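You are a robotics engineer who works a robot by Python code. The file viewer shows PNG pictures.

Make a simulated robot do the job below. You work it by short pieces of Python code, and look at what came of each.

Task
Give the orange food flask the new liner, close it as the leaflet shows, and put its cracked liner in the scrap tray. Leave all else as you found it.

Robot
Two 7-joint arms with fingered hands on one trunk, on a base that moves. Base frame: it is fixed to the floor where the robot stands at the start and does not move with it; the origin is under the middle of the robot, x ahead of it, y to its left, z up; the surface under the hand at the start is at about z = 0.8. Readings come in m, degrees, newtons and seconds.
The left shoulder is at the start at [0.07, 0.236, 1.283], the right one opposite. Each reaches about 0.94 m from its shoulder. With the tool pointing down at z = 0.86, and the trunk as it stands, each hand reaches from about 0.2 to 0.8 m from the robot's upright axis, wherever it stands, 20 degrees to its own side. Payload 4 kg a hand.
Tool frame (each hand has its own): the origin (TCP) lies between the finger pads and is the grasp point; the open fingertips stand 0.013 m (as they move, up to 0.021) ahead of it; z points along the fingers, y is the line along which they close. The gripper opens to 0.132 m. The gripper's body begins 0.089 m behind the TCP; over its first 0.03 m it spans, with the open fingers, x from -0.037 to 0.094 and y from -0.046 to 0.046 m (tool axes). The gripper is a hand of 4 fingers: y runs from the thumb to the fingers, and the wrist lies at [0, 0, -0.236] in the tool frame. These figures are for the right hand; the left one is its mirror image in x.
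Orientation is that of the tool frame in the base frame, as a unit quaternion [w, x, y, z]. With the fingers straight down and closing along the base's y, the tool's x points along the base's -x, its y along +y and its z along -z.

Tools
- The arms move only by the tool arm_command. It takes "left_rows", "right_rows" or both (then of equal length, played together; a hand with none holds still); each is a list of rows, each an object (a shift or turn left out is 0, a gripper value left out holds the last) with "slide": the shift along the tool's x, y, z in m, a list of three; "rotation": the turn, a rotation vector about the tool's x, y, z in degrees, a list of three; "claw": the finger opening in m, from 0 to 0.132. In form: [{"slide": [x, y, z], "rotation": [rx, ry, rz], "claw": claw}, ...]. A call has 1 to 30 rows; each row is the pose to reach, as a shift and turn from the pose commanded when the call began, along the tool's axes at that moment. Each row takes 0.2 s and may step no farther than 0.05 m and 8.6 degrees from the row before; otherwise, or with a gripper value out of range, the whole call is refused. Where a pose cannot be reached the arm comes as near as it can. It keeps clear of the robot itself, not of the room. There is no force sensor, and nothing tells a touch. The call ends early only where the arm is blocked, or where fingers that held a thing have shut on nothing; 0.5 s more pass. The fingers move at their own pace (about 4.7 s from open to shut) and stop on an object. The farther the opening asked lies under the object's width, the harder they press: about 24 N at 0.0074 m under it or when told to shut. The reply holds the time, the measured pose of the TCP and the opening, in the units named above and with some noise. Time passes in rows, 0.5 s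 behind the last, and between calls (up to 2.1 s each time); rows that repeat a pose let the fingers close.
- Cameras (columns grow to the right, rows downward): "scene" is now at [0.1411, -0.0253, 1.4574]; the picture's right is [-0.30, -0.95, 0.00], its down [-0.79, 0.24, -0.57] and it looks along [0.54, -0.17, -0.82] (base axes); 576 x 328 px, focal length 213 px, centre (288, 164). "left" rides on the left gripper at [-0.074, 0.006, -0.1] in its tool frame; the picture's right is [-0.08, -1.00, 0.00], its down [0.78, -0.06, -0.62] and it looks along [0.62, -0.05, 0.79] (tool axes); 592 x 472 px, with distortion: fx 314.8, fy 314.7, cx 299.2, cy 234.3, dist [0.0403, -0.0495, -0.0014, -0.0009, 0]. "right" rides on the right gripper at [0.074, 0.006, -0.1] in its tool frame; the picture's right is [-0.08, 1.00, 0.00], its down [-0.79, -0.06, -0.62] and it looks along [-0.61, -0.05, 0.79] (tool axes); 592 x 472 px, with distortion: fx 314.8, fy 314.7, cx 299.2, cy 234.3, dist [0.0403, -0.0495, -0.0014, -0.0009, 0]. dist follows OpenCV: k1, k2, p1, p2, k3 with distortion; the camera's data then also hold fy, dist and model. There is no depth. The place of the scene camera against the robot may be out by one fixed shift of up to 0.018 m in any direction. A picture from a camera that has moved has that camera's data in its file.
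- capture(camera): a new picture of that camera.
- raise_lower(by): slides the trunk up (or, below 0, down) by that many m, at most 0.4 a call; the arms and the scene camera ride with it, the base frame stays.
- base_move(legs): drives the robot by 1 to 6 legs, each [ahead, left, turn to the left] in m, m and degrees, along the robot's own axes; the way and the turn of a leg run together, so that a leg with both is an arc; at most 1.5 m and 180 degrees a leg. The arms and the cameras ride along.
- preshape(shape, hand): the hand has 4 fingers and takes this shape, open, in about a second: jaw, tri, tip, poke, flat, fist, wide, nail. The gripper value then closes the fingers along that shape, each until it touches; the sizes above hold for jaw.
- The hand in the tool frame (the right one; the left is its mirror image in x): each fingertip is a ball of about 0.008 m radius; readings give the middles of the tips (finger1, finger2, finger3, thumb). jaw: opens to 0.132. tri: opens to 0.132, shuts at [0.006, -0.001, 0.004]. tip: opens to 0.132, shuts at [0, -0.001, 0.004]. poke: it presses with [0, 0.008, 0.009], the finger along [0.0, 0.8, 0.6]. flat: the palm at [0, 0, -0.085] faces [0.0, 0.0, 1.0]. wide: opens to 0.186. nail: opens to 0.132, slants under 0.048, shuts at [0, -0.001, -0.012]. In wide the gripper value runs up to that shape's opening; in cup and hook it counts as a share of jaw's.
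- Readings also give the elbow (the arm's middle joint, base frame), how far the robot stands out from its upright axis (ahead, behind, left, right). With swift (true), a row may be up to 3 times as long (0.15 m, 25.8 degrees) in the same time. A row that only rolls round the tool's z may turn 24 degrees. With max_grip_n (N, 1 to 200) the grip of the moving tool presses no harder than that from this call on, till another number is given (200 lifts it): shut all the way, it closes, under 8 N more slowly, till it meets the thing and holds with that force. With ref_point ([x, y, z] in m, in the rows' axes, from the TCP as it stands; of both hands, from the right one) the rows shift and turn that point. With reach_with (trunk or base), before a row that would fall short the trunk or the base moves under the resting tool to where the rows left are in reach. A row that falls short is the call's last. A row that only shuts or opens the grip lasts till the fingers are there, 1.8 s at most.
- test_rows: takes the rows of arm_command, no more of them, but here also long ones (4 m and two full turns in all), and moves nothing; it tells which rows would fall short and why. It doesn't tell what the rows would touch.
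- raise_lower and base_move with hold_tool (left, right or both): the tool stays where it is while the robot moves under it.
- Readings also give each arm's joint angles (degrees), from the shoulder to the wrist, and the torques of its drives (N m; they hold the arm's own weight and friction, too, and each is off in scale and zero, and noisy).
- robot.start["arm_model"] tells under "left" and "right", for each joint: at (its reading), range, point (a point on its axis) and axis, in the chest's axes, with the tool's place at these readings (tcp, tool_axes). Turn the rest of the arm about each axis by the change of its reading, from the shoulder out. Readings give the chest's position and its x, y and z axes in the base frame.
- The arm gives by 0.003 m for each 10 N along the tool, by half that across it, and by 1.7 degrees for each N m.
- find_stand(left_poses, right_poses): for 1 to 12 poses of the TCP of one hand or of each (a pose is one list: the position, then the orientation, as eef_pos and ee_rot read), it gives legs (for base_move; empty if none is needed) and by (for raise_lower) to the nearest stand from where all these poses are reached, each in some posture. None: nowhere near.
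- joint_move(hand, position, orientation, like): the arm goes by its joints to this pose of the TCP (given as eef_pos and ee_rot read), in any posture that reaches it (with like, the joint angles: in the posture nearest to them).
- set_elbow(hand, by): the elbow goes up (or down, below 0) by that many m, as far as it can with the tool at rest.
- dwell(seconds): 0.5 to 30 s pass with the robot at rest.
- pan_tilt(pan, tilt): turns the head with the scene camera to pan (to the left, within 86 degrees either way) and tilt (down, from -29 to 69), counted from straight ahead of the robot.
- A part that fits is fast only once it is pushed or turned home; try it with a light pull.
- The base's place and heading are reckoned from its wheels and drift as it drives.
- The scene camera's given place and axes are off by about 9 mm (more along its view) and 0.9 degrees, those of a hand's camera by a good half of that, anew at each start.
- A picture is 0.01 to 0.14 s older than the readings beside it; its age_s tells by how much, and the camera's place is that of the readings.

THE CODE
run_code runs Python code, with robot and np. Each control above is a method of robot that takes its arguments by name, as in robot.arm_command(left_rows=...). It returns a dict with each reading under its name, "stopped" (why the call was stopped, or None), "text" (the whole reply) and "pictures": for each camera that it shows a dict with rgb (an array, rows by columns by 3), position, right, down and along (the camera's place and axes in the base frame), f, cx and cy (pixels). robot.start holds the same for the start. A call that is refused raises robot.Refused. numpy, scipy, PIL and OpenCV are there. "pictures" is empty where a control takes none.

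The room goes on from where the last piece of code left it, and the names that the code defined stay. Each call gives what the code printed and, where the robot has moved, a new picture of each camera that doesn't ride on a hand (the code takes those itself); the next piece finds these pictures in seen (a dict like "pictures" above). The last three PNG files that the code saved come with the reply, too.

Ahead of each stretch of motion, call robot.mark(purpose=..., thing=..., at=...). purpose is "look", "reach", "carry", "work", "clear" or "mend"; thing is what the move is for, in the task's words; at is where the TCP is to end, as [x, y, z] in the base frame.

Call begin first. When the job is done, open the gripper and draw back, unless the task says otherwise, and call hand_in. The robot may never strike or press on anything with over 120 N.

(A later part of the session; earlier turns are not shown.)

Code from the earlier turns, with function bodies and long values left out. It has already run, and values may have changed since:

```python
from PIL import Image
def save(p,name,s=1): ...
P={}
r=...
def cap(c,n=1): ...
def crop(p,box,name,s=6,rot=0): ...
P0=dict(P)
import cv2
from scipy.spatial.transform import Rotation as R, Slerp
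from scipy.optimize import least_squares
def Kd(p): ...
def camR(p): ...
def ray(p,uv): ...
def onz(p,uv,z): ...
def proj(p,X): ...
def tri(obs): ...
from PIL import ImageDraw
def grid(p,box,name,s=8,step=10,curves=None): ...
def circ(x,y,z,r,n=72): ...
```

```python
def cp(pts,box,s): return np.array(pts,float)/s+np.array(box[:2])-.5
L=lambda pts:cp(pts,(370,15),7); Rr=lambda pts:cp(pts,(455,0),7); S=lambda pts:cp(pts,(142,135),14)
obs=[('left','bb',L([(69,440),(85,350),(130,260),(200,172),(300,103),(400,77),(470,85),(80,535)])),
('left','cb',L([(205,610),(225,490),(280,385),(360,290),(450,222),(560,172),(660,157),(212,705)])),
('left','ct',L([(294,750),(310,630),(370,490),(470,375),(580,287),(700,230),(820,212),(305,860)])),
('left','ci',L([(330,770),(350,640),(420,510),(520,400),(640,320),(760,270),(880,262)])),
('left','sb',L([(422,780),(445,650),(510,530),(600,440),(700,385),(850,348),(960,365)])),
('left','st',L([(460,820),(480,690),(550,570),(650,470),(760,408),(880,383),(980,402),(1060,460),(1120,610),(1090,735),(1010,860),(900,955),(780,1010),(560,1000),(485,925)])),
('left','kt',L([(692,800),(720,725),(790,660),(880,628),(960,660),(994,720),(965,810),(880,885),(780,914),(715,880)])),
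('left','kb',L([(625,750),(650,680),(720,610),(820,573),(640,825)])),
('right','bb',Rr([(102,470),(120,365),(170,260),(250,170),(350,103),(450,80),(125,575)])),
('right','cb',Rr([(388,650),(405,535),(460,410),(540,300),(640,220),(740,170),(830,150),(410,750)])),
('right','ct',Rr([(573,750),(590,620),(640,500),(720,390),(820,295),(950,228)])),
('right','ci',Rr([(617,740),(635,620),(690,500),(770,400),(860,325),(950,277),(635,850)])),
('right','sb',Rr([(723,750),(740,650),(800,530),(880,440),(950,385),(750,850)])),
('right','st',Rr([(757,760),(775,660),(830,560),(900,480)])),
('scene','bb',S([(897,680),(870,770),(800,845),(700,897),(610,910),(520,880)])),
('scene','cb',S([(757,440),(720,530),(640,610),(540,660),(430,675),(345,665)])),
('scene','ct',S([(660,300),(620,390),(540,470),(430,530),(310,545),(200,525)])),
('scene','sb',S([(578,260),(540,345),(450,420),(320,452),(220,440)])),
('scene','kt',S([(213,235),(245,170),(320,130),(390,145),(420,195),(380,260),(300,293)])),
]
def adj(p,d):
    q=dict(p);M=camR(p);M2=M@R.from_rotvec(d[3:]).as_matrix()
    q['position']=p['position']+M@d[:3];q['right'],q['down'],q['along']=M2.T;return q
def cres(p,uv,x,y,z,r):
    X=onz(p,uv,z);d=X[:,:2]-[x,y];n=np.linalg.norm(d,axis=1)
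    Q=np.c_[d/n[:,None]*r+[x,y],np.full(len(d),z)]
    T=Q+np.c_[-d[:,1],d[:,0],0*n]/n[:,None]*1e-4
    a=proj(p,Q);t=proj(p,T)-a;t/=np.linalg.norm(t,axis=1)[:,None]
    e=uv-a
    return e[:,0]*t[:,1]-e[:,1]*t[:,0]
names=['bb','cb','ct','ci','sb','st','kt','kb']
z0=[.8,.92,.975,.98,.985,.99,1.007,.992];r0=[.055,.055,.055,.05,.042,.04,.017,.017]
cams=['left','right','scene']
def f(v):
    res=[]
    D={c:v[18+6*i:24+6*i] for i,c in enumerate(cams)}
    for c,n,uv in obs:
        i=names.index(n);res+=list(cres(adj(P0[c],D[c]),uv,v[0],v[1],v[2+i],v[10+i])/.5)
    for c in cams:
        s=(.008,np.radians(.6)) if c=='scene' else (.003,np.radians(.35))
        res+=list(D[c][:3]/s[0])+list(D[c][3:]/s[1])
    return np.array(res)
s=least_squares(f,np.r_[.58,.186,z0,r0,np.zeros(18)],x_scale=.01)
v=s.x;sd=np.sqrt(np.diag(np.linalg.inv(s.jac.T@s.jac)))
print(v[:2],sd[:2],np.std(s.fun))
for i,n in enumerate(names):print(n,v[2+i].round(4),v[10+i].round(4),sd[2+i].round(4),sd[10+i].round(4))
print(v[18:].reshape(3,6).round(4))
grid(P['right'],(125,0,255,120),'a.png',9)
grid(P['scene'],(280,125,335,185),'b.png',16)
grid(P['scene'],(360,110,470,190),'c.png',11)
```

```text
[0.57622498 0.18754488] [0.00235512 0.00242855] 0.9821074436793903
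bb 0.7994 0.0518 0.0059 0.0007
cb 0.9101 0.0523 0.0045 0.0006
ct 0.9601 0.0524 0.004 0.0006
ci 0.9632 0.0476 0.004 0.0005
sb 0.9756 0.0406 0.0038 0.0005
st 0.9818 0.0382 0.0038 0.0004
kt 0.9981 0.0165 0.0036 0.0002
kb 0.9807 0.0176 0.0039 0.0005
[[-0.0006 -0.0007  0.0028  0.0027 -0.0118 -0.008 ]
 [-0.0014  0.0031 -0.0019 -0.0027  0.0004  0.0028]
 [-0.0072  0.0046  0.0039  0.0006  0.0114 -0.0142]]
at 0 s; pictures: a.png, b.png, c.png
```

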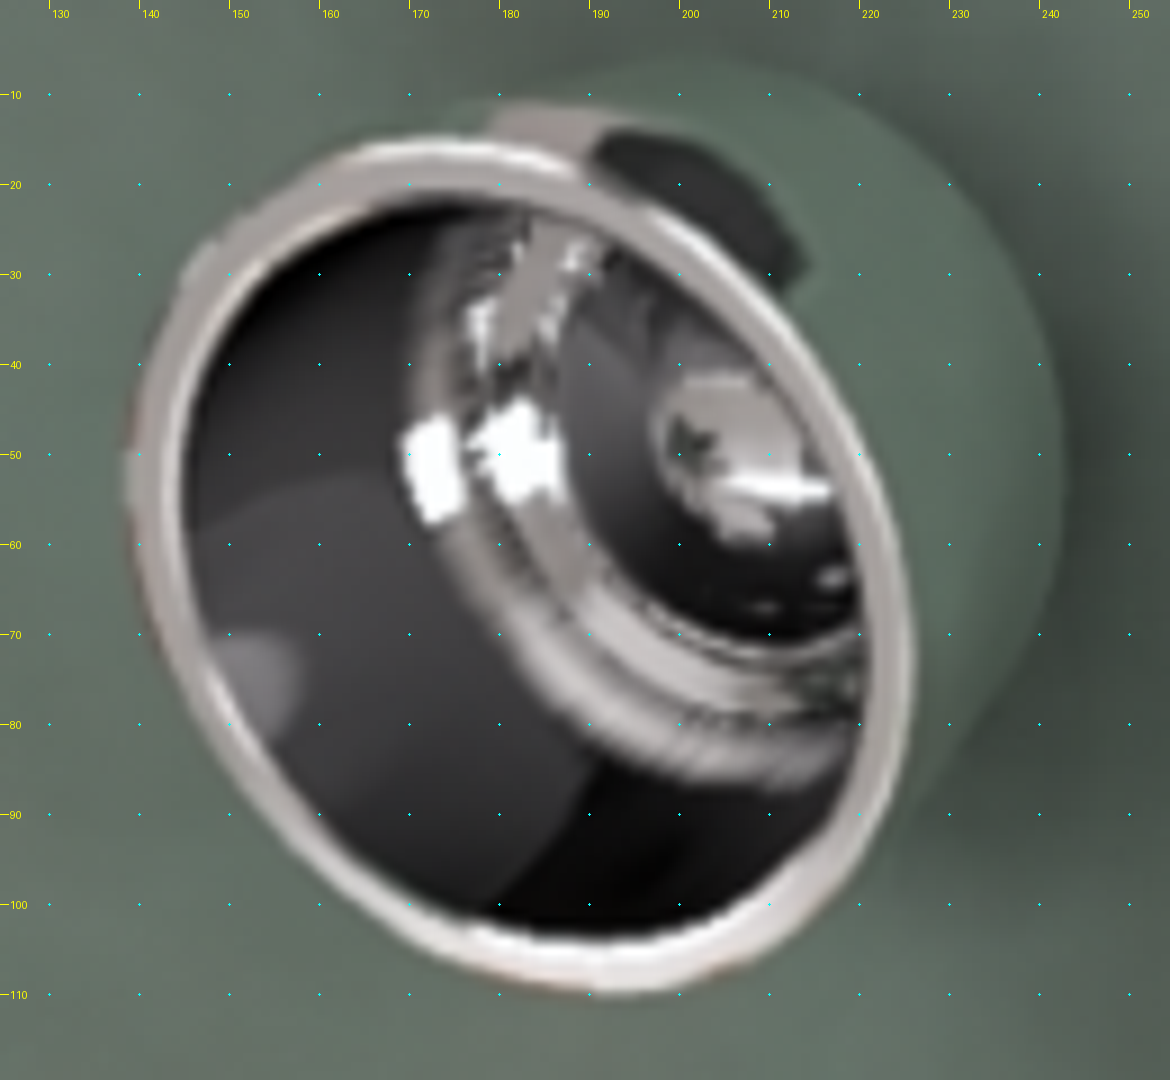

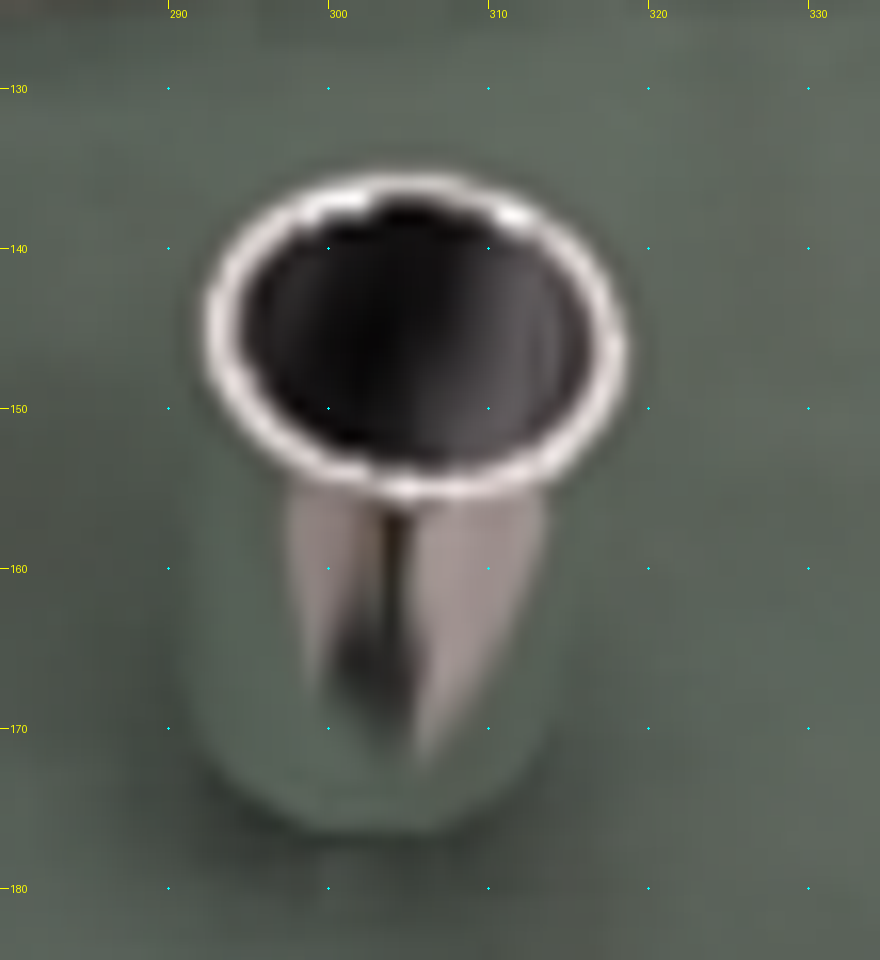

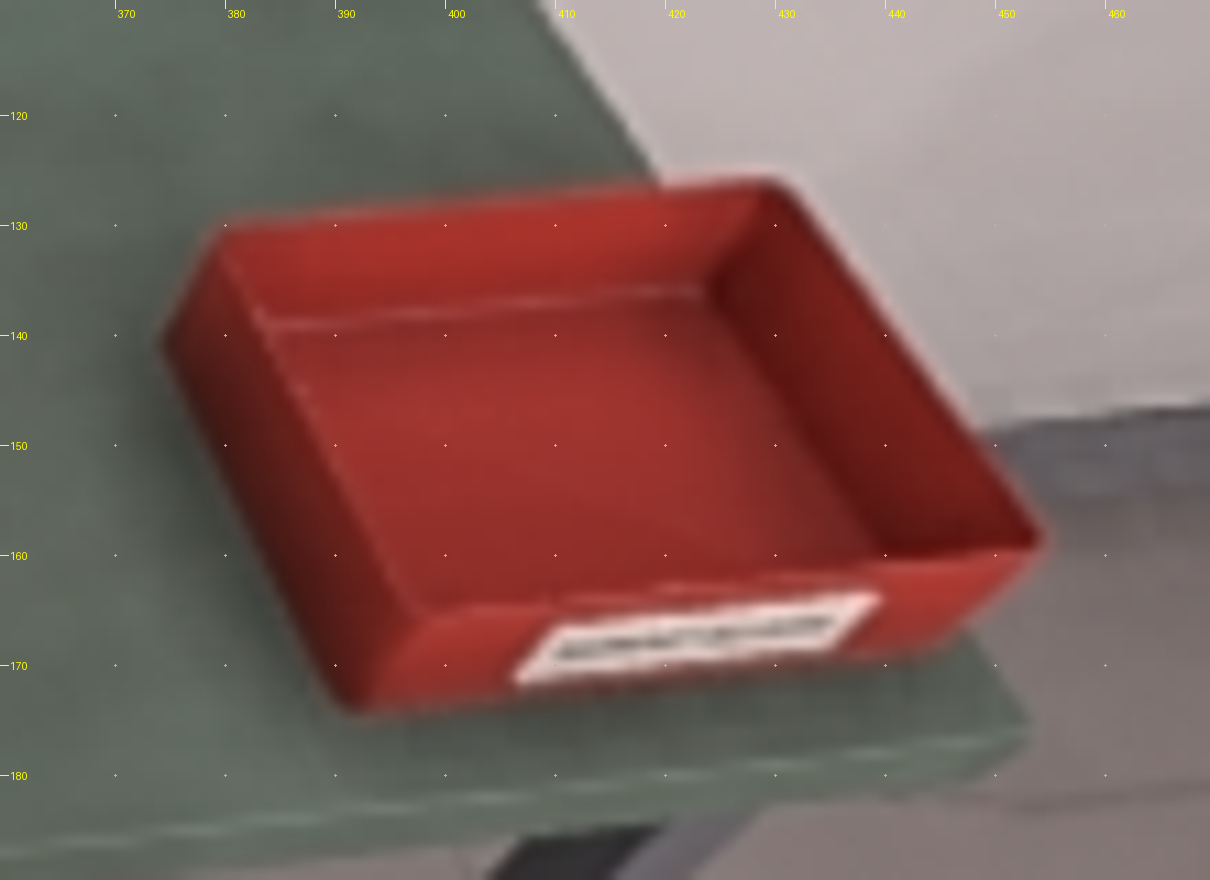

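```python
lo=[('right','o',cp([(125,480),(150,345),(215,240),(320,167),(440,137),(580,167),(700,235),(810,355),(885,510),(915,660),(890,810),(800,925),(620,995),(450,962),(310,875),(200,735),(140,600)],(125,0),9)),
('right','i',cp([(181,490),(205,365),(270,275),(370,215),(460,200),(600,235),(720,320),(810,440),(860,570),(870,700),(835,820),(750,900),(610,937),(470,918),(350,845),(250,725),(200,610)],(125,0),9)),
('scene','o',cp([(205,330),(240,235),(320,187),(410,172),(520,200),(595,260),(627,350),(590,440),(520,487),(420,502),(310,480),(235,420)],(280,125),16)),
('scene','i',cp([(240,330),(275,250),(410,200),(500,228),(570,280),(595,350),(560,425),(420,470),(320,448),(262,400)],(280,125),16))]
def f2(v):
    res=list(f(v[:36]));D={c:v[18+6*i:24+6*i] for i,c in enumerate(cams)}
    for c,n,uv in lo:
        res+=list(cres(adj(P0[c],D[c]),uv,v[36],v[37],v[38],v[39] if n=='o' else v[40])/.5)
    return np.array(res)
s=least_squares(f2,np.r_[v[:36],.525,-.2,.945,.04,.035],x_scale=.01);v=s.x
sd=np.sqrt(np.diag(np.linalg.inv(s.jac.T@s.jac)))
print(v[:2],v[36:],sd[36:],np.std(s.fun))
for i,n in enumerate(names):print(n,v[2+i].round(4),v[10+i].round(4))
D={c:v[18+6*i:24+6*i] for i,c in enumerate(cams)};print(D)
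A={c:adj(P0[c],D[c]) for c in cams}
zt=v[2]
sc=A['scene']
print('tray bottom',onz(sc,[(374,141),(391,174.3),(443,169),(424,136)],zt).round(3))
for h in (.04,.05,.06):print('tray top',h,onz(sc,[(379.5,130),(398,165),(454.5,159),(430.5,125.5)],zt+h).round(3))
print('table',onz(sc,np.array([(452,637),(1360,530),(1167,241),(531,284)])/3-.5,zt).round(3))
print('leaflet',onz(sc,np.array([(719,385),(1012,360)])/3-.5,zt).round(3), onz(A['right'],np.array([(706,420),(231,398)])/2-.5,zt).round(3))
print(tri([(sc,(1023/3-.5,121/3-.5)),(sc,(1023/3-.5,122/3-.5))]))
print('cord',onz(sc,np.array([(415,570),(308,495),(360,427),(430,420)])/3-.5,zt).round(3))
x,y,z=v[36:39]
grid(A['right'],(125,0,255,120),'a.png',9,curves=[circ(x,y,z,v[39]),circ(x,y,zt+.02,.041),circ(x,y,z-.02,.041)])
grid(A['scene'],(280,125,335,185),'b.png',16,curves=[circ(x,y,z,v[39]),circ(x,y,zt+.02,.041),circ(x,y,z-.02,.041)])
crop(P['right'],(145,275,345,380),'c.png',8,180)
```

```text
[0.57660642 0.18679502] [ 0.5333737  -0.20840351  0.94239798  0.04159159  0.03619129] [0.00300624 0.00425007 0.0068412  0.00079582 0.00069549] 0.9500534213425389
bb 0.8025 0.0514
cb 0.9124 0.052
ct 0.962 0.0521
ci 0.9651 0.0473
sb 0.9774 0.0404
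st 0.9838 0.0381
kt 1.0001 0.0165
kb 0.9827 0.0175
{'left': array([ 0.00017231, -0.00048338,  0.00208785,  0.00141438, -0.01010437,
       -0.00727126]), 'right': array([-0.00014324,  0.00260675, -0.00083193, -0.00257244, -0.00022554,
        0.00588803]), 'scene': array([-0.00209026,  0.00571695, -0.00118698,  0.0099807 ,  0.00826066,
       -0.02130815])}
tray bottom [[ 0.588 -0.538  0.802]
 [ 0.426 -0.516  0.802]
 [ 0.393 -0.72   0.802]
 [ 0.556 -0.758  0.802]]
tray top 0.04 [[ 0.606 -0.558  0.842]
 [ 0.436 -0.532  0.842]
 [ 0.403 -0.749  0.842]
 [ 0.573 -0.776  0.842]]
tray top 0.05 [[ 0.599 -0.549  0.852]
 [ 0.431 -0.524  0.852]
 [ 0.398 -0.737  0.852]
 [ 0.566 -0.764  0.852]]
tray top 0.06 [[ 0.591 -0.541  0.862]
 [ 0.426 -0.515  0.862]
 [ 0.394 -0.725  0.862]
 [ 0.559 -0.752  0.862]]
table [[ 0.513  0.311  0.802]
 [ 0.356 -0.733  0.802]
 [ 0.95  -0.832  0.802]
 [ 1.11   0.232  0.802]]
leaflet [[ 0.808 -0.02   0.802]
 [ 0.745 -0.442  0.802]] [[ 0.811 -0.018  0.802]
 [ 0.752 -0.442  0.802]]
(array([ 0.13658208, -0.02170857,  1.45513027]), [array([0. , 0.2]), array([ 0. , -0.2])])
cord [[0.61  0.356 0.802]
 [0.755 0.49  0.802]
 [0.856 0.446 0.802]
 [0.845 0.36  0.802]]
at 0 s; pictures: a.png, b.png, c.png
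```

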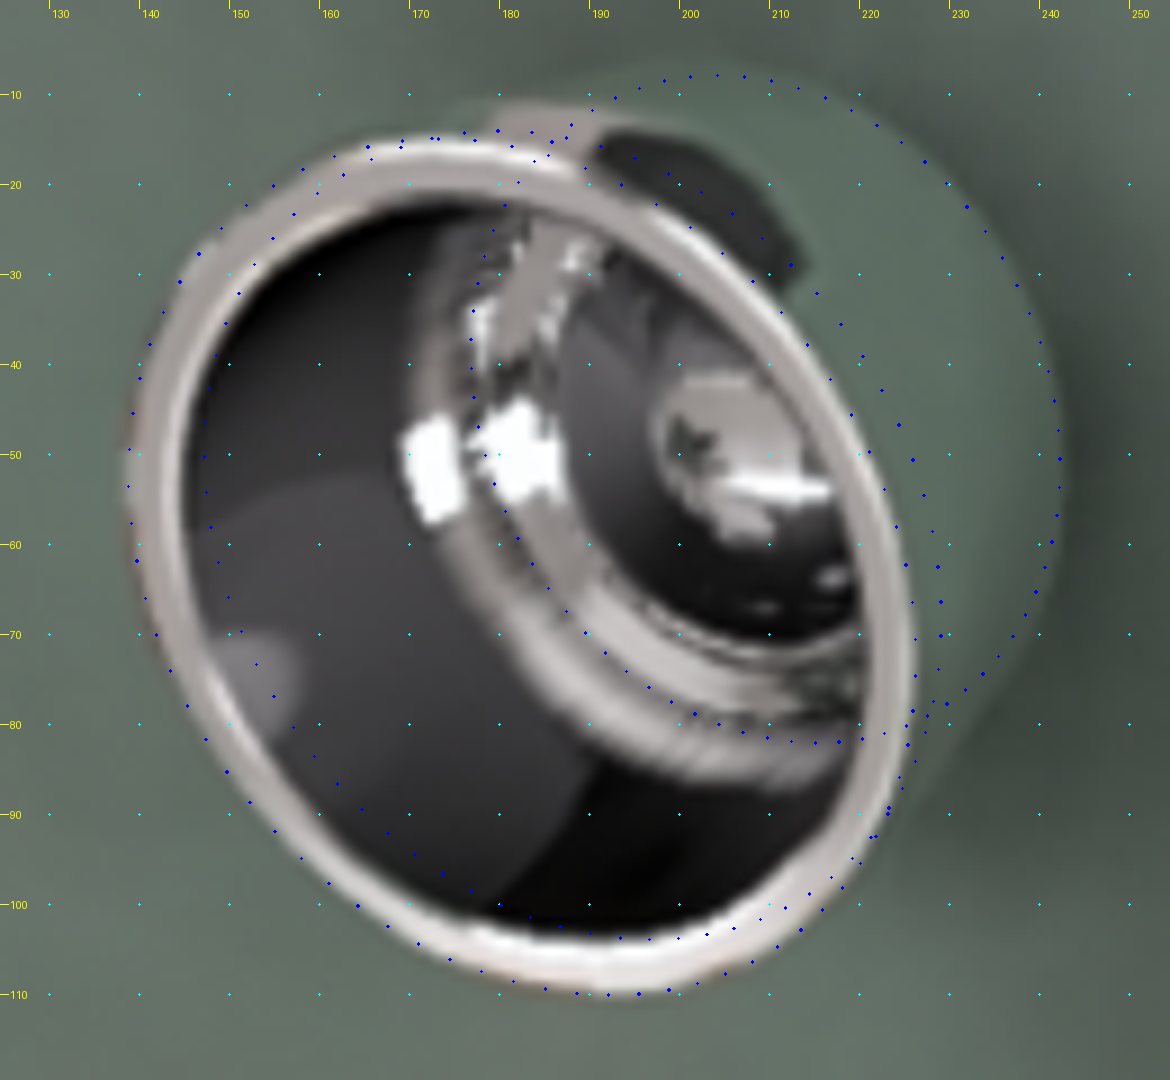

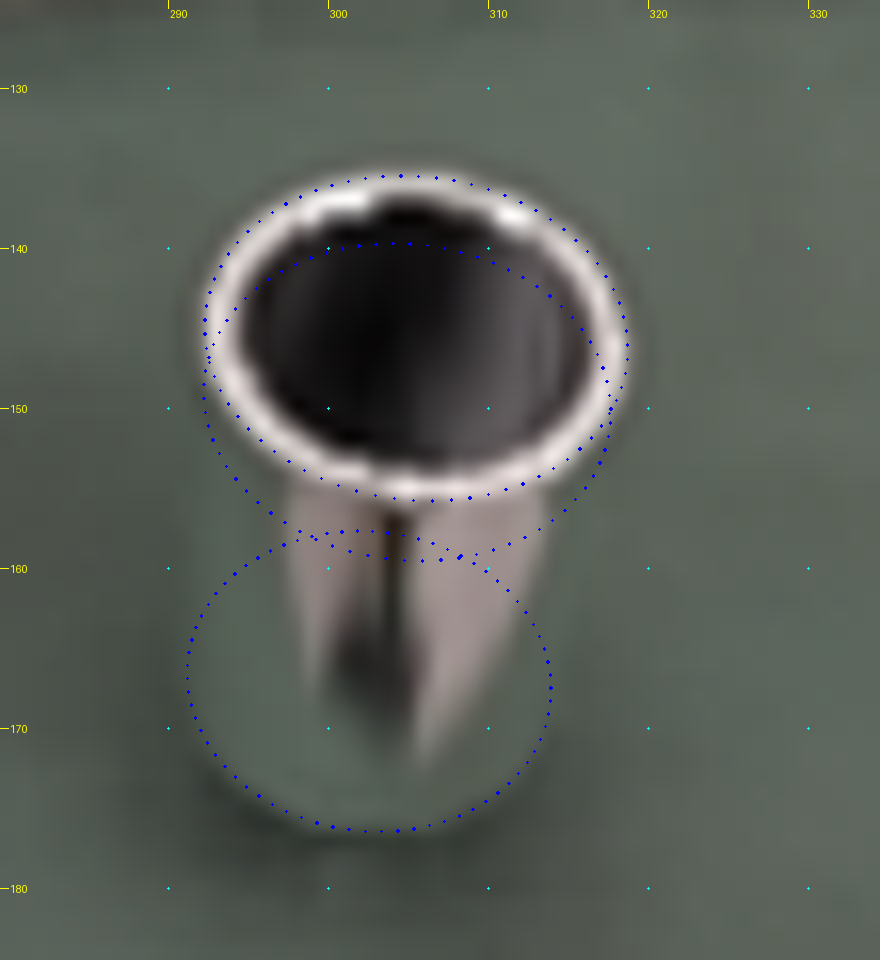

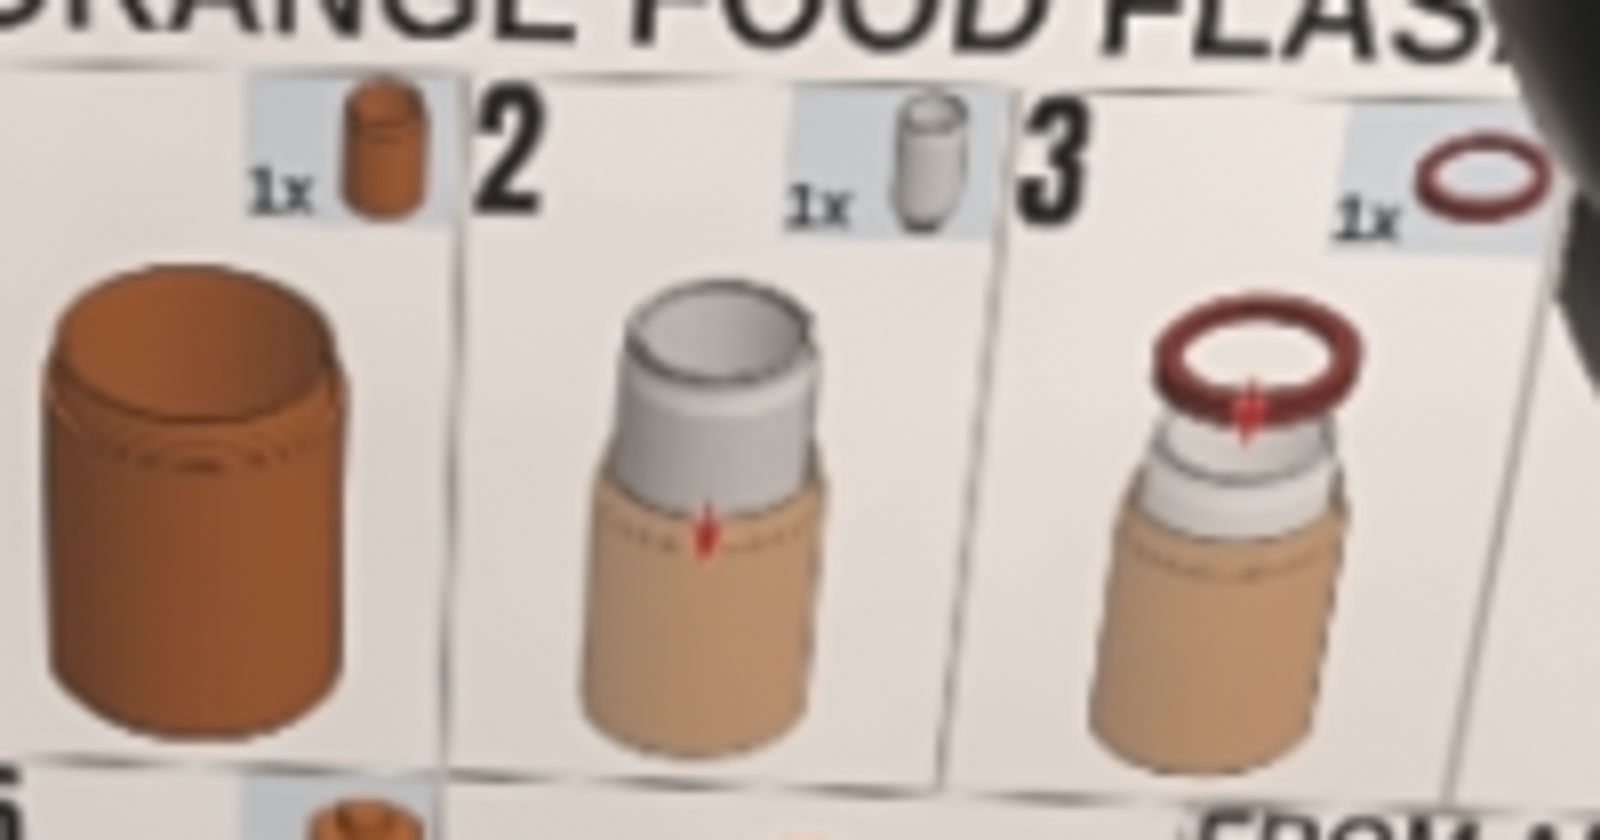

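```python
def q2R(q): return R.from_quat([q[1],q[2],q[3],q[0]])
def R2q(r): q=r.as_quat(); return [float(q[3]),float(q[0]),float(q[1]),float(q[2])]
RD=R.from_matrix(np.diag([-1.,1,-1]))
def down(yaw=0): return R.from_euler('z',yaw,degrees=True)*RD
def side(yaw,tilt=0): return R.from_euler('z',yaw,degrees=True)*R.from_euler('y',-90+tilt,degrees=True)*RD
r=robot.capture(camera='left');print(r.keys())
ps=np.array([robot.capture(camera='right')['pictures']['right']['position'] for i in range(10)]);print(ps.mean(0),ps.std(0))
cmd={h:[np.array(robot.start[h+'_eef_pos']),down(0),.132] for h in ('left','right')}
def dense(start,wps,rad=.04):
    # wps: list of (pos,rot); rounded corners
    pts=[np.array(start[0],float)]+[np.array(w[0],float) for w in wps];rots=[start[1]]+[w[1] for w in wps]
    sl=Slerp(np.arange(len(pts)),R.concatenate(rots))
    X=[np.r_[p,i] for i,p in enumerate(pts)];out=[X[0]];cur=X[0]
    for i in range(1,len(X)):
        if i<len(X)-1:
            rr=wps[i-1][2] if len(wps[i-1])>2 else rad
            la=max(np.linalg.norm(pts[i]-pts[i-1]),1e-6);lb=max(np.linalg.norm(pts[i+1]-pts[i]),1e-6)
            a=X[i]+(X[i-1]-X[i])*min(rr/la,.5);b=X[i]+(X[i+1]-X[i])*min(rr/lb,.5)
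            out+=[cur+(a-cur)*t for t in np.linspace(0,1,60)[1:]]
            out+=[(1-t)**2*a+2*t*(1-t)*X[i]+t*t*b for t in np.linspace(0,1,40)[1:]];cur=b
        else: out+=[cur+(X[i]-cur)*t for t in np.linspace(0,1,60)[1:]]
    out=np.array(out);return out,sl
def plan(h,wps,step=.04,astep=7.5,rad=.04,n=None,ramp=3,start=None):
    out,sl=dense(start or cmd[h],wps,rad);u=np.clip(out[:,3],0,len(wps));rs=sl(u)
    c=np.maximum(np.linalg.norm(np.diff(out[:,:3],axis=0),axis=1)/step,np.degrees((rs[:-1].inv()*rs[1:]).magnitude())/astep)+1e-9
    C=np.r_[0,np.cumsum(c)]
    def prof(n):
        k=np.arange(1,n+1);return np.minimum(1,np.minimum(k,n+1-k)/(ramp+1))
    m=1
    while prof(m).sum()<C[-1]:m+=1
    if n: m=max(m,n)
    w=prof(m);s=np.cumsum(w)/w.sum()*C[-1]
    Q=np.array([np.interp(s,C,out[:,j]) for j in range(4)]).T
    return [[q[:3],sl(np.clip(q[3],0,len(wps))),None] for q in Q]
def torows(h,poses):
    p0,r0,_=cmd[h];rows=[]
    for p,r,c in poses:
        row={'slide':[float(x) for x in r0.inv().apply(np.array(p)-p0)],'rotation':[float(x) for x in (r0.inv()*r).as_rotvec(degrees=True)]}
        if c is not None: row['claw']=float(c)
        rows.append(row)
    return rows
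def claw(poses,c,i=0):
    poses[i][2]=c;return poses
def hold(pose,n=1,c=None): return [[pose[0],pose[1],c] for i in range(n)]
LOG=[]
def show(r):
    print('t',r['clock'],'stopped',r['stopped'],'chest',r['chest position'])
    for h in ('left','right'):
        e=(q2R(r[h+'_ee_rot'])*cmd[h][1].inv()).as_rotvec(degrees=True)
        print(h,r[h+'_eef_pos'],'err mm',((np.array(r[h+'_eef_pos'])-cmd[h][0])*1000).round(1),'deg',e.round(1),'open',r[h+'_opening'])
        print('   q',r[h+'_joint angles'],'tq',r[h+'_joint torques']);print('   tips',r[h+'_fingertips'])
def go(left=None,right=None,test=False,**kw):
    global last
    d={h:list(p) for h,p in (('left',left),('right',right)) if p}
    n=max(len(p) for p in d.values())
    for h in d: d[h]+=hold(d[h][-1],n-len(d[h]))
    args={h+'_rows':torows(h,p) for h,p in d.items()}
    if test:
        r=robot.test_rows(**args);print(n,r['text']);return r
    r=robot.arm_command(**args,**kw);last=r;LOG.append(r)
    for h,p in d.items():
        cs=[x[2] for x in p if x[2] is not None]
        cmd[h]=[np.array(p[-1][0]),p[-1][1],cs[-1] if cs else cmd[h][2]]
    print(n,'rows;',r['text'].split('clock')[0].strip());show(r);return r
F=np.array([.5766,.1868]);ZT=.8025
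LY=-20;dL=np.array([np.cos(np.radians(LY)),np.sin(np.radians(LY)),0]);RL=side(LY,0)
GL=np.r_[F,ZT+.062]
pl=plan('left',[(GL-dL*.19+[0,0,.06],side(LY,12),.06),(GL-dL*.11,RL),(GL,RL)])
go(left=pl,test=True)
for tgt in [(*F,1.08),(*F,.93),(.533,-.208,.92),(.49,-.63,.92),(.49,-.63,1.08),(.66,-.05,.82),(.55,.0,.82)]:
    print(tgt);go(right=plan('right',[(tgt,down(0))]),test=True)
print(robot.find_stand(left_poses=[list(GL)+R2q(RL)],right_poses=[[*F,.93]+R2q(RD),[*F,1.1]+R2q(RD),[.49,-.63,.92]+R2q(RD)]))
```

```text
dict_keys(['stopped', 'text', 'taken', 'pictures'])
[ 0.4783 -0.091   1.2867] [5.55111512e-17 1.38777878e-17 0.00000000e+00]
19 left hand would fall short: row 8, 9, 10, 11, 12, 13, 14, 15, 16, 17, 18, 19 (row 8: joint 4 at its end (1 is at the shoulder); short by 0.009 m and 2.0 degrees; another posture of the arm reaches the last pose; with reach_with the robot looks for a place from which the rows are in reach)
left fingertips at the last pose, as now bent (base frame): [[0.605, 0.254, 0.888], [0.605, 0.254, 0.865], [0.605, 0.254, 0.842], [0.553, 0.113, 0.865]]
(np.float64(0.5766), np.float64(0.1868), 1.08)
11 right hand would fall short: row 8, 9, 10, 11 (row 8: the arm would meet the robot's body; short by 0.01 m and 0.0 degrees; no clear posture reaches the last pose from here; it does with the base 0.1 m ahead and 0.0 to the left; it does with the tool turned by [15.0, 0.0, 0.0] degrees about the base axes; with reach_with the robot looks for a place from which the rows are in reach)
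right fingertips at the last pose, as now bent (base frame): [[0.551, 0.26, 1.076], [0.574, 0.26, 1.076], [0.597, 0.26, 1.076], [0.574, 0.111, 1.077]]
(np.float64(0.5766), np.float64(0.1868), 0.93)
13 right hand would fall short: row 11, 12, 13 (row 11: joint 2 at its end (1 is at the shoulder); short by 0.028 m and 0.0 degrees; no clear posture reaches the last pose from here; it does with the base 0.1 m ahead and 0.0 to the left; it does with the tool turned by [15.0, 0.0, 0.0] degrees about the base axes; with reach_with the robot looks for a place from which the rows are in reach)
right fingertips at the last pose, as now bent (base frame): [[0.551, 0.26, 0.926], [0.574, 0.26, 0.926], [0.597, 0.26, 0.926], [0.574, 0.111, 0.927]]
(0.533, -0.208, 0.92)
11 every row is in reach
right fingertips at the last pose, as now bent (base frame): [[0.508, -0.135, 0.916], [0.531, -0.135, 0.916], [0.554, -0.135, 0.916], [0.531, -0.284, 0.917]]
(0.49, -0.63, 0.92)
18 every row is in reach
right fingertips at the last pose, as now bent (base frame): [[0.465, -0.557, 0.916], [0.488, -0.557, 0.916], [0.511, -0.557, 0.916], [0.487, -0.706, 0.917]]
(0.49, -0.63, 1.08)
17 right hand would fall short: row 13, 14, 15, 16, 17 (row 13: joint 3, 5 at its end (1 is at the shoulder); short by 0.008 m and 0.0 degrees; another posture of the arm reaches the last pose; with reach_with the robot looks for a place from which the rows are in reach)
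right fingertips at the last pose, as now bent (base frame): [[0.464, -0.557, 1.076], [0.487, -0.557, 1.076], [0.51, -0.557, 1.076], [0.487, -0.706, 1.077]]
(0.66, -0.05, 0.82)
13 every row is in reach
right fingertips at the last pose, as now bent (base frame): [[0.635, 0.023, 0.816], [0.658, 0.023, 0.816], [0.681, 0.023, 0.816], [0.658, -0.126, 0.817]]
(0.55, 0.0, 0.82)
13 every row is in reach
right fingertips at the last pose, as now bent (base frame): [[0.525, 0.073, 0.816], [0.548, 0.073, 0.816], [0.571, 0.073, 0.816], [0.548, -0.076, 0.817]]
{'stopped': None, 'text': 'legs: [[0.15, 0.0, 0.0]]\nby: 0.0', 'legs': [[0.15, 0.0, 0.0]], 'by': 0.0, 'pictures': {}}
at 0 s; pictures: scene
```

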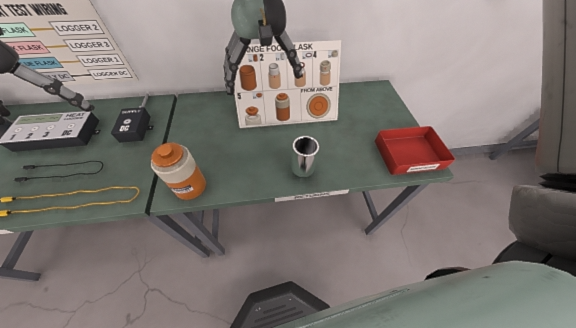

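```python
AM=robot.start['arm_model']
def fk(h,q):
    m=AM[h];T=np.eye(4);pts=[]
    for i in range(7):
        a=np.array(m['axis'][i]);p=np.array(m['point'][i]);pts.append((T@np.r_[p,1])[:3])
        M=R.from_rotvec(a/np.linalg.norm(a)*np.radians(q[i]-m['at'][i])).as_matrix()
        E=np.eye(4);E[:3,:3]=M;E[:3,3]=p-M@p;T=T@E
    return (T@np.r_[m['tcp'],1])[:3],R.from_matrix(T[:3,:3]@np.array(m['tool_axes']).T),np.array(pts)
def sideR(yaw,tilt=0): return side(yaw,tilt)*R.from_euler('z',180,degrees=True)
def tst(h,wps,base=(0,0,0),dz=0):
    Rb=R.from_euler('z',base[2],degrees=True).inv()
    ps=[[Rb.apply(np.array(w[0])-[base[0],base[1],dz]),Rb*w[1],None] for w in wps]
    r=robot.test_rows(**{h+'_rows':torows(h,ps)});return r['text'].split('\n')[0][:260]
def dv(yaw,tilt=0): return side(yaw,tilt).apply([0,0,1])
print('B left',tst('left',[((*F,1.08),RD),((*F,.98),RD),((*F,1.06),RD),((.70,.08,1.04),RD),((.70,.08,.83),RD),((.70,.08,1.04),RD),((*F,1.04),RD),((*F,.93),RD),((*F,1.04),RD),((.73,.21,1.04),RD),((.73,.21,.82),RD)]))
for yaw in (40,55,70):
  for fn in (side,sideR):
    print('B right',yaw,fn.__name__,tst('right',[((.42,-.05,1.05),fn(yaw,45) if fn is side else side(yaw,45)*R.from_euler('z',90,degrees=True)),(GL-dv(yaw)*.13,fn(yaw,5)),(GL,fn(yaw,5))]))
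seq=[(*F,1.09),(*F,.92),(*F,1.09),(.55,-.2,1.09),(.49,-.62,1.0),(.49,-.62,.92),(.49,-.62,1.0),(.533,-.208,1.0),(.533,-.208,.92),(.533,-.208,1.05),(.62,0,1.0),(.62,0,.81)]
for b in [(.1,0,0),(.12,.05,0),(.12,.1,0),(.05,0,12),(.05,.05,10),(0,0,20)]:
    print('A',b,tst('right',[(p,RD) for p in seq],b))
    for yaw in (-45,-70):
        print('    left',yaw,tst('left',[(GL-dv(yaw)*.15+[0,0,.06],side(yaw,20)),(GL-dv(yaw)*.11,side(yaw,5)),(GL,side(yaw,5))],b))
```

```text
B left left hand would fall short: row 5, 10, 11 (row 5: joint 3 at its end (1 is at the shoulder); short by 0.011 m and 0.0 degrees; another posture of the arm reaches the last pose; with reach_with the robot looks for a place from which the rows are in reach)
B right 40 side right hand would fall short: row 1, 2 (row 1: joint 4, 5 at its end (1 is at the shoulder); short by 0.036 m and 12.0 degrees; another posture of the arm reaches the last pose; with reach_with the robot looks for a place from which the rows are in reach)
B right 40 sideR right hand would fall short: row 1, 2 (row 1: joint 4 at its end (1 is at the shoulder); short by 0.032 m and 10.0 degrees; another posture of the arm reaches the last pose; with reach_with the robot looks for a place from which the rows are in reach)
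B right 55 side right hand would fall short: row 1 (row 1: joint 4 at its end (1 is at the shoulder); short by 0.022 m and 8.0 degrees; another posture of the arm reaches the last pose; with reach_with the robot looks for a place from which the rows are in reach)
B right 55 sideR right hand would fall short: row 1 (row 1: joint 4 at its end (1 is at the shoulder); short by 0.014 m and 4.0 degrees; another posture of the arm reaches the last pose; with reach_with the robot looks for a place from which the rows are in reach)
B right 70 side every row is in reach
B right 70 sideR every row is in reach
A (0.1, 0, 0) right hand would fall short: row 1, 3, 5, 6, 7, 8 (row 1: the arm would meet the robot's body; short by 0.01 m and 0.0 degrees; another posture of the arm reaches the last pose; with reach_with the robot looks for a place from which the rows are in reach)
    left -45 left hand would fall short: row 1, 2, 3 (row 1: joint 7 at its end (1 is at the shoulder); short by 0.128 m and 32.0 degrees; another posture of the arm reaches the last pose; with reach_with the robot looks for a place from which the rows are in reach)
    left -70 left hand would fall short: row 1, 2, 3 (row 1: joint 7 at its end (1 is at the shoulder); short by 0.147 m and 50.0 degrees; another posture of the arm reaches the last pose; with reach_with the robot looks for a place from which the rows are in reach)
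A (0.12, 0.05, 0) right hand would fall short: row 5, 6, 7, 8 (row 5: joint 3, 5 at its end (1 is at the shoulder); short by 0.266 m and 0.0 degrees; another posture of the arm reaches the last pose; with reach_with the robot looks for a place from which the rows are in reach)
    left -45 left hand would fall short: row 1, 2, 3 (row 1: joint 4, 7 at its end (1 is at the shoulder); short by 0.129 m and 30.0 degrees; another posture of the arm reaches the last pose; with reach_with the robot looks for a place from which the rows are in reach)
    left -70 left hand would fall short: row 1, 2, 3 (row 1: joint 7 at its end (1 is at the shoulder); short by 0.147 m and 47.0 degrees; another posture of the arm reaches the last pose; with reach_with the robot looks for a place from which the rows are in reach)
A (0.12, 0.1, 0) right hand would fall short: row 5, 6, 7, 8 (row 5: joint 3, 5 at its end (1 is at the shoulder); short by 0.316 m and 0.0 degrees; another posture of the arm reaches the last pose; with reach_with the robot looks for a place from which the rows are in reach)
    left -45 left hand would fall short: row 1, 2, 3 (row 1: joint 4 at its end (1 is at the shoulder); short by 0.143 m and 32.0 degrees; another posture of the arm reaches the last pose; with reach_with the robot looks for a place from which the rows are in reach)
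    left -70 left hand would fall short: row 1, 2, 3 (row 1: joint 3, 7 at its end (1 is at the shoulder); short by 0.139 m and 43.0 degrees; another posture of the arm reaches the last pose; with reach_with the robot looks for a place from which the rows are in reach)
A (0.05, 0, 12) right hand would fall short: row 5, 6, 7, 8 (row 5: joint 3, 5 at its end (1 is at the shoulder); short by 0.314 m and 0.0 degrees; another posture of the arm reaches the last pose; with reach_with the robot looks for a place from which the rows are in reach)
    left -45 left hand would fall short: row 1, 2, 3 (row 1: joint 3, 7 at its end (1 is at the shoulder); short by 0.106 m and 32.0 degrees; another posture of the arm reaches the last pose; with reach_with the robot looks for a place from which the rows are in reach)
    left -70 left hand would fall short: row 1, 2, 3 (row 1: joint 3, 7 at its end (1 is at the shoulder); short by 0.121 m and 48.0 degrees; another posture of the arm reaches the last pose; with reach_with the robot looks for a place from which the rows are in reach)
A (0.05, 0.05, 10) right hand would fall short: row 5, 6, 7, 8 (row 5: joint 3, 5 at its end (1 is at the shoulder); short by 0.337 m and 0.0 degrees; another posture of the arm reaches the last pose; with reach_with the robot looks for a place from which the rows are in reach)
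    left -45 left hand would fall short: row 1, 2, 3 (row 1: joint 3, 7 at its end (1 is at the shoulder); short by 0.105 m and 30.0 degrees; another posture of the arm reaches the last pose; with reach_with the robot looks for a place from which the rows are in reach)
    left -70 left hand would fall short: row 1, 2, 3 (row 1: joint 3, 7 at its end (1 is at the shoulder); short by 0.121 m and 44.0 degrees; another posture of the arm reaches the last pose; with reach_with the robot looks for a place from which the rows are in reach)
A (0, 0, 20) right hand would fall short: row 5, 6, 7, 8 (row 5: joint 3, 5 at its end (1 is at the shoulder); short by 0.382 m and 0.0 degrees; another posture of the arm reaches the last pose; with reach_with the robot looks for a place from which the rows are in reach)
    left -45 left hand would fall short: row 1, 2, 3 (row 1: joint 3, 7 at its end (1 is at the shoulder); short by 0.098 m and 28.0 degrees; another posture of the arm reaches the last pose; with reach_with the robot looks for a place from which the rows are in reach)
    left -70 left hand would fall short: row 1, 2, 3 (row 1: joint 3, 7 at its end (1 is at the shoulder); short by 0.116 m and 41.0 degrees; another posture of the arm reaches the last pose; with reach_with the robot looks for a place from which the rows are in reach)
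at 0 s; pictures: scene
```

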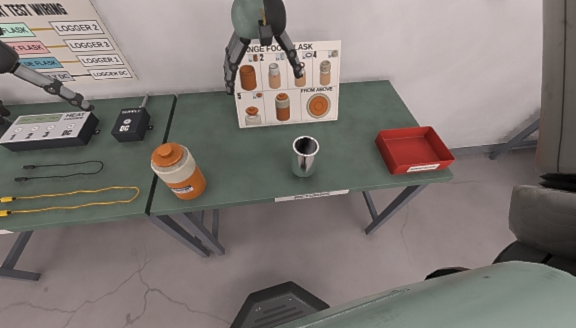

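```python
CH=[np.array(robot.start['chest position']),R.from_matrix(np.array(robot.start['chest axes']).T)]
for h in ('left','right'):
    p,r,_=fk(h,robot.start[h+'_joint angles']);print(CH[0]+CH[1].apply(p),robot.start[h+'_eef_pos'])
def rod(a,t):
    K=np.array([[0,-a[2],a[1]],[a[2],0,-a[0]],[-a[1],a[0],0]]);return np.eye(3)+np.sin(t)*K+(1-np.cos(t))*K@K
AMN={h:{k:np.array(AM[h][k],float) for k in ('at','range','point','axis','tcp','tool_axes')} for h in AM}
def fkj(h,q):
    m=AMN[h];M=np.eye(3);t=np.zeros(3);P_=[];A_=[]
    for i in range(7):
        a=m['axis'][i]/np.linalg.norm(m['axis'][i]);p=m['point'][i];P_.append(M@p+t);A_.append(M@a)
        E=rod(a,np.radians(q[i]-m['at'][i]));t=t+M@(p-E@p);M=M@E
    x=M@m['tcp']+t;P_=np.array(P_);A_=np.array(A_)
    return x,M@m['tool_axes'].T,np.r_[np.cross(A_,x-P_).T,A_.T*.25],P_
def ik(h,p,r,q,it=60):
    q=np.array(q,float);lo_,hi_=AMN[h]['range'].T;M=r.as_matrix()
    for k in range(it):
        x,Mx,J,P_=fkj(h,q);e=np.r_[p-x,R.from_matrix(M@Mx.T).as_rotvec()*.25]
        if np.linalg.norm(e)<3e-4:break
        fr=np.ones(7,bool)
        for j in range(3):
            Jf=J*fr;dq=np.degrees(Jf.T@np.linalg.solve(Jf@Jf.T+1e-4*np.eye(6),e))
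            bad=((q<=lo_+1e-6)&(dq<0))|((q>=hi_-1e-6)&(dq>0))
            if not bad.any():break
            fr&=~bad
        dq*=min(1,20/max(abs(dq).max(),1e-9));q=np.clip(q+dq,lo_,hi_)
    return q,np.linalg.norm(e),P_
def tochest(p,r,base=(0,0,0),dz=0):
    Rb=R.from_euler('z',base[2],degrees=True).inv()
    return Rb.apply(np.array(p)-[base[0],base[1],dz])-[.009,0,1.278],Rb*r
rng=np.random.default_rng(0)
def sols(h,p,r,base=(0,0,0),dz=0,n=40):
    pc,rc=tochest(p,r,base,dz);lo_,hi_=AMN[h]['range'].T;out=[]
    for i in range(n):
        q,e,P_=ik(h,pc,rc,rng.uniform(lo_,hi_),40)
        if e<1e-3: out.append((q,P_[3]+[.009,0,1.278+dz]))
    out.sort(key=lambda s:s[1][2]);return out
def psol(*a,**k):
    o=sols(*a,**k)
    for q,e in o[::max(1,len(o)//6)]+o[-1:]:print('   ',q.round(),e.round(2))
np.set_printoptions(suppress=True,linewidth=200)
for nm,a in [('L top',('left',(*F,.94),RD)),('L top hi',('left',(*F,1.06),RD)),('L side0',('left',GL,side(-20,5))),('L side60',('left',GL,side(-60,5))),('R side70',('right',GL,sideR(70,5))),('R side45',('right',GL,sideR(45,5))),('R liner',('right',(.533,-.208,.92),RD)),('R tray',('right',(.49,-.63,.92),RD)),('R top A',('right',(*F,.93),RD,(.12,.05,0))),('R top A hi',('right',(*F,1.08),RD,(.12,.05,0))),('R tray A',('right',(.49,-.62,.93),RD,(.12,.05,0))),('R liner A',('right',(.533,-.208,.93),RD,(.12,.05,0)))]:
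    print(nm);psol(*a)
```

```text
[0.57616383 0.33578895 1.16218815] [0.5808, 0.3378, 1.1593]
[ 0.54626741 -0.10036881  1.18835055] [0.552, -0.0977, 1.1851]
L top
    [  91.   32.  -97.   86.  -84.    2. -126.] [0.39 0.39 1.28]
    [  91.   32.  -97.   86.  -84.    2. -126.] [0.39 0.39 1.28]
    [  91.   32.  -97.   86.  -84.    2. -126.] [0.39 0.39 1.28]
    [  92.   32.  -99.   86.  -83.    3. -126.] [0.39 0.39 1.29]
    [  92.   32.  -99.   86.  -83.    3. -126.] [0.39 0.39 1.29]
L top hi
    [ 112.   30. -108.   89.  -84.   19. -123.] [0.37 0.38 1.39]
    [ 118.   29. -117.   91.  -76.   24. -121.] [0.36 0.38 1.42]
    [ 123.   26. -126.   92.  -69.   28. -118.] [0.35 0.36 1.44]
    [ 123.   26. -126.   93.  -68.   29. -118.] [0.35 0.36 1.44]
    [ 123.   26. -126.   93.  -68.   29. -118.] [0.35 0.36 1.44]
L side0
    [-15.  -4.  15. 102. -35.  -2.  88.] [0.01 0.22 0.94]
    [-14.  -7.  18. 102. -39.  -3.  86.] [0.02 0.2  0.94]
    [ -7. -21.  37. 100. -57. -12.  76.] [0.06 0.13 0.95]
    [ -5. -23.  40.  99. -59. -13.  75.] [0.07 0.12 0.95]
    [ -5. -23.  40.  99. -60. -13.  75.] [0.07 0.12 0.95]
    [-15.  26. -17. 104.   2.   3. 110.] [0.02 0.38 0.97]
    [  62.   41. -143.   96.   80.  -27.  153.] [0.31 0.45 1.13]
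    [  62.   41. -143.   96.   80.  -27.  153.] [0.31 0.45 1.13]
L side60
    [ 11.  45. -29.  81. -31.  37. 117.] [0.15 0.47 1.03]
    [ 17.  51. -46.  82. -13.  40. 128.] [0.16 0.49 1.06]
    [ 25.  55. -63.  83.   3.  40. 138.] [0.18 0.5  1.09]
    [  54.   54. -113.   79.   41.   35.  163.] [0.25 0.5  1.14]
    [  59.   52. -123.   77.   49.   32.  168.] [0.27 0.49 1.14]
    [  63.   50. -131.   76.   56.   29.  172.] [0.28 0.48 1.15]
    [  63.   50. -131.   76.   56.   29.  172.] [0.28 0.48 1.15]
R side70
    [ 17.  -7. -15.  63. -53.  -1.  83.] [ 0.21 -0.19  0.96]
    [ 17.  -8. -13.  63. -54.  -3.  81.] [ 0.21 -0.18  0.96]
    [ 16. -14.  -2.  60. -61. -11.  74.] [ 0.2  -0.15  0.96]
    [ 24.   7. -43.  68. -31.  12. 104.] [ 0.24 -0.26  0.97]
    [ 17. -21.  12.  58. -67. -21.  65.] [ 0.2  -0.12  0.97]
    [ 29.  11. -55.  70. -21.  16. 114.] [ 0.26 -0.28  0.98]
    [ 34.  14. -66.  71. -11.  18. 123.] [ 0.28 -0.29  1.  ]
    [  53.   15. -106.   69.   24.   15.  153.] [ 0.34 -0.3   1.07]
    [  53.   15. -106.   69.   24.   15.  153.] [ 0.34 -0.3   1.07]
R side45
    [  8.   0. -42.  81.  -3.  -1.  95.] [ 0.15 -0.22  0.94]
    [ 11.   3. -48.  81.   1.  -1. 100.] [ 0.16 -0.23  0.94]
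    [ -3. -21. -10.  79. -31.  -8.  67.] [ 0.09 -0.11  0.96]
    [ -3. -23.  -8.  79. -33.  -9.  64.] [ 0.09 -0.1   0.96]
    [ 28.  12. -77.  80.  23.  -5. 123.] [ 0.24 -0.28  0.98]
    [  51.   10. -114.   77.   45.  -19.  150.] [ 0.34 -0.27  1.05]
    [  59.    6. -128.   75.   52.  -26.  160.] [ 0.36 -0.25  1.08]
    [  59.    6. -128.   75.   52.  -26.  160.] [ 0.36 -0.25  1.08]
R liner
    [ 88.  39. -95.  97. -84.  -2.  58.] [ 0.36 -0.43  1.27]
    [ 88.  39. -96.  97. -84.  -2.  58.] [ 0.36 -0.43  1.27]
    [ 90.  39. -98.  98. -82.  -1.  59.] [ 0.36 -0.43  1.27]
    [ 90.  39. -98.  98. -82.  -1.  59.] [ 0.36 -0.43  1.27]
    [ 90.  39. -98.  98. -82.  -1.  59.] [ 0.36 -0.43  1.27]
    [ 114.   29. -135.  102.  -54.   14.   69.] [ 0.37 -0.39  1.39]
    [ 118.   26. -143.  103.  -47.   16.   72.] [ 0.37 -0.37  1.41]
    [ 118.   26. -143.  103.  -47.   16.   72.] [ 0.37 -0.37  1.41]
R tray
    [ 84.  70. -91.  61. -84.   1.  -9.] [ 0.22 -0.55  1.26]
    [  90.   70. -100.   62.  -82.    4.   -8.] [ 0.22 -0.55  1.27]
    [ 98.  18. 112.  67.  70.  17.  94.] [ 0.39 -0.37  1.31]
    [-63. 115.  34.  69. -64.  21.   3.] [ 0.23 -0.54  1.33]
    [107.  21. 125.  72.  54.  28.  83.] [ 0.38 -0.39  1.36]
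    [-51. 131.  -6.  77. -30.  36.  27.] [ 0.27 -0.5   1.4 ]
    [-56. 146. -30.  79.  11.  39.  54.] [ 0.32 -0.44  1.41]
    [-56. 146. -30.  79.  11.  39.  54.] [ 0.32 -0.44  1.41]
R top A
    [ 90. -11. -97.  76. -83.   2.  87.] [ 0.41 -0.14  1.28]
    [ 113.  -18. -125.   85.  -50.   25.  105.] [ 0.38 -0.11  1.39]
    [ 115.  -19. -128.   86.  -45.   27.  108.] [ 0.37 -0.1   1.4 ]
    [ 120.  -22. -133.   87.  -36.   30.  113.] [ 0.36 -0.08  1.42]
    [ 120.  -22. -133.   87.  -36.   30.  113.] [ 0.36 -0.08  1.42]
R top A hi
    [112. -11. -96.  80. -84.  23.  90.] [ 0.39 -0.14  1.4 ]
    [112. -11. -96.  80. -84.  23.  90.] [ 0.39 -0.14  1.4 ]
    [112. -11. -96.  80. -84.  23.  90.] [ 0.39 -0.14  1.4 ]
    [112. -11. -96.  80. -84.  23.  90.] [ 0.39 -0.14  1.4 ]
    [112. -11. -96.  80. -84.  23.  90.] [ 0.39 -0.14  1.4 ]
    [114. -11. -99.  80. -81.  26.  91.] [ 0.38 -0.14  1.41]
    [ 121.  -11. -106.   83.  -71.   33.   96.] [ 0.37 -0.14  1.44]
    [ 121.  -11. -107.   83.  -71.   33.   96.] [ 0.36 -0.14  1.44]
    [ 124.  -12. -110.   84.  -66.   36.   98.] [ 0.36 -0.14  1.46]
    [ 126.  -13. -113.   86.  -61.   38.  101.] [ 0.35 -0.13  1.47]
    [ 126.  -13. -113.   86.  -61.   38.  101.] [ 0.35 -0.13  1.47]
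R tray A
    [ 128.   90. -135.   79.  -84.    1.  -11.] [ 0.1  -0.58  1.27]
    [ 53.  90. -60.  79. -83.   1. -11.] [ 0.1  -0.58  1.28]
    [ 97.  22. 103.  82.  75.   9.  76.] [ 0.38 -0.39  1.31]
    [114.  27. 118.  87.  51.  23.  64.] [ 0.35 -0.42  1.39]
    [-28. 125. -29.  90. -29.  30.  18.] [ 0.18 -0.53  1.43]
    [-52. 147. -51.  90.  28.  30.  50.] [ 0.31 -0.45  1.43]
    [135.  38. 136.  92.  12.  32.  41.] [ 0.27 -0.47  1.45]
    [-41. 138. -41.  92.   3.  33.  36.] [ 0.25 -0.48  1.45]
    [-41. 138. -41.  92.   3.  33.  36.] [ 0.25 -0.48  1.45]
R liner A
    [ 90.  57. -98. 126. -84.  -4.  69.] [ 0.29 -0.51  1.28]
    [ 91.  57. -99. 126. -83.  -4.  69.] [ 0.29 -0.51  1.28]
    [  94.   56. -102.  126.  -82.   -3.   69.] [ 0.29 -0.51  1.29]
    [-64. 130.  49. 127. -64.   1.  72.] [ 0.3  -0.49  1.37]
    [-53. 139.  32. 128. -49.   4.  75.] [ 0.31 -0.45  1.42]
    [-48. 147.  23. 129. -39.   6.  77.] [ 0.31 -0.42  1.46]
    [-48. 147.  23. 129. -39.   6.  77.] [ 0.31 -0.42  1.46]
at 0 s; pictures: none, as the robot has not moved
```

```python
NL=np.array([.5334,-.2084]);TR=np.array([.505,-.61])
for b in [(.05,0,0),(.07,0,0),(.09,0,0),(.09,0,-4),(.07,.03,0)]:
  for dz in (0,.06):
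    print(b,dz)
    seq=[((*F,1.0),down(30)),((*F,.93),down(30)),((*F,1.075),down(30)),((.58,-.2,1.1),down(0)),((*TR,1.02),down(-30)),((*TR,.93),down(-30)),((*TR,1.0),down(-30)),((*NL,1.0),down(0)),((*NL,.93),down(0)),((*NL,1.075),down(0)),((*F,1.075),down(30))]
    print('  R',tst('right',seq,b,dz)[:170])
    print('  L',tst('left',[((*F,1.08),RD),((*F,.98),RD),((*F,1.06),RD),((.72,.10,1.0),RD),((.72,.10,.83),RD),((.72,.10,1.0),RD),((*F,1.04),RD),((*F,.93),RD),((*F,1.02),RD),((.73,.21,1.0),RD),((.73,.21,.82),RD)],b,dz)[:170])
```

```text
(0.05, 0, 0) 0
  R right hand would fall short: row 1, 2, 3, 11 (row 1: joint 2, 5 at its end (1 is at the shoulder); short by 0.012 m and 1.0 degrees; no clear posture reaches the last pos
  L every row is in reach
(0.05, 0, 0) 0.06
  R right hand would fall short: row 1, 2, 3, 11 (row 1: joint 2, 5 at its end (1 is at the shoulder); short by 0.014 m and 1.0 degrees; no clear posture reaches the last pos
  L every row is in reach
(0.07, 0, 0) 0
  R right hand would fall short: row 3, 5, 11 (row 3: the arm would meet the robot's body; short by 0.04 m and 0.0 degrees; the last pose is in reach with the trunk moved by 
  L every row is in reach
(0.07, 0, 0) 0.06
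  R right hand would fall short: row 2 (row 2: joint 2, 5 at its end (1 is at the shoulder); short by 0.047 m and 0.0 degrees; another posture of the arm reaches the last pos
  L every row is in reach
(0.09, 0, 0) 0
  R right hand would fall short: row 1, 5, 6, 7, 8, 11 (row 1: the arm would meet the robot's body; short by 0.009 m and 1.0 degrees; another posture of the arm reaches the l
  L every row is in reach
(0.09, 0, 0) 0.06
  R every row is in reach
  L every row is in reach
(0.09, 0, -4) 0
  R right hand would fall short: row 1, 2, 3, 11 (row 1: the arm would meet the robot's body; short by 0.048 m and 4.0 degrees; no clear posture reaches the last pose from he
  L every row is in reach
(0.09, 0, -4) 0.06
  R right hand would fall short: row 1, 2, 3, 11 (row 1: joint 2, 5 at its end (1 is at the shoulder); short by 0.03 m and 2.0 degrees; no clear posture reaches the last pose
  L every row is in reach
(0.07, 0.03, 0) 0
  R right hand would fall short: row 5 (row 5: joint 3, 5 at its end (1 is at the shoulder); short by 0.125 m and 9.0 degrees; another posture of the arm reaches the last pos
  L every row is in reach
(0.07, 0.03, 0) 0.06
  R every row is in reach
  L every row is in reach
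at 0 s; pictures: scene
```

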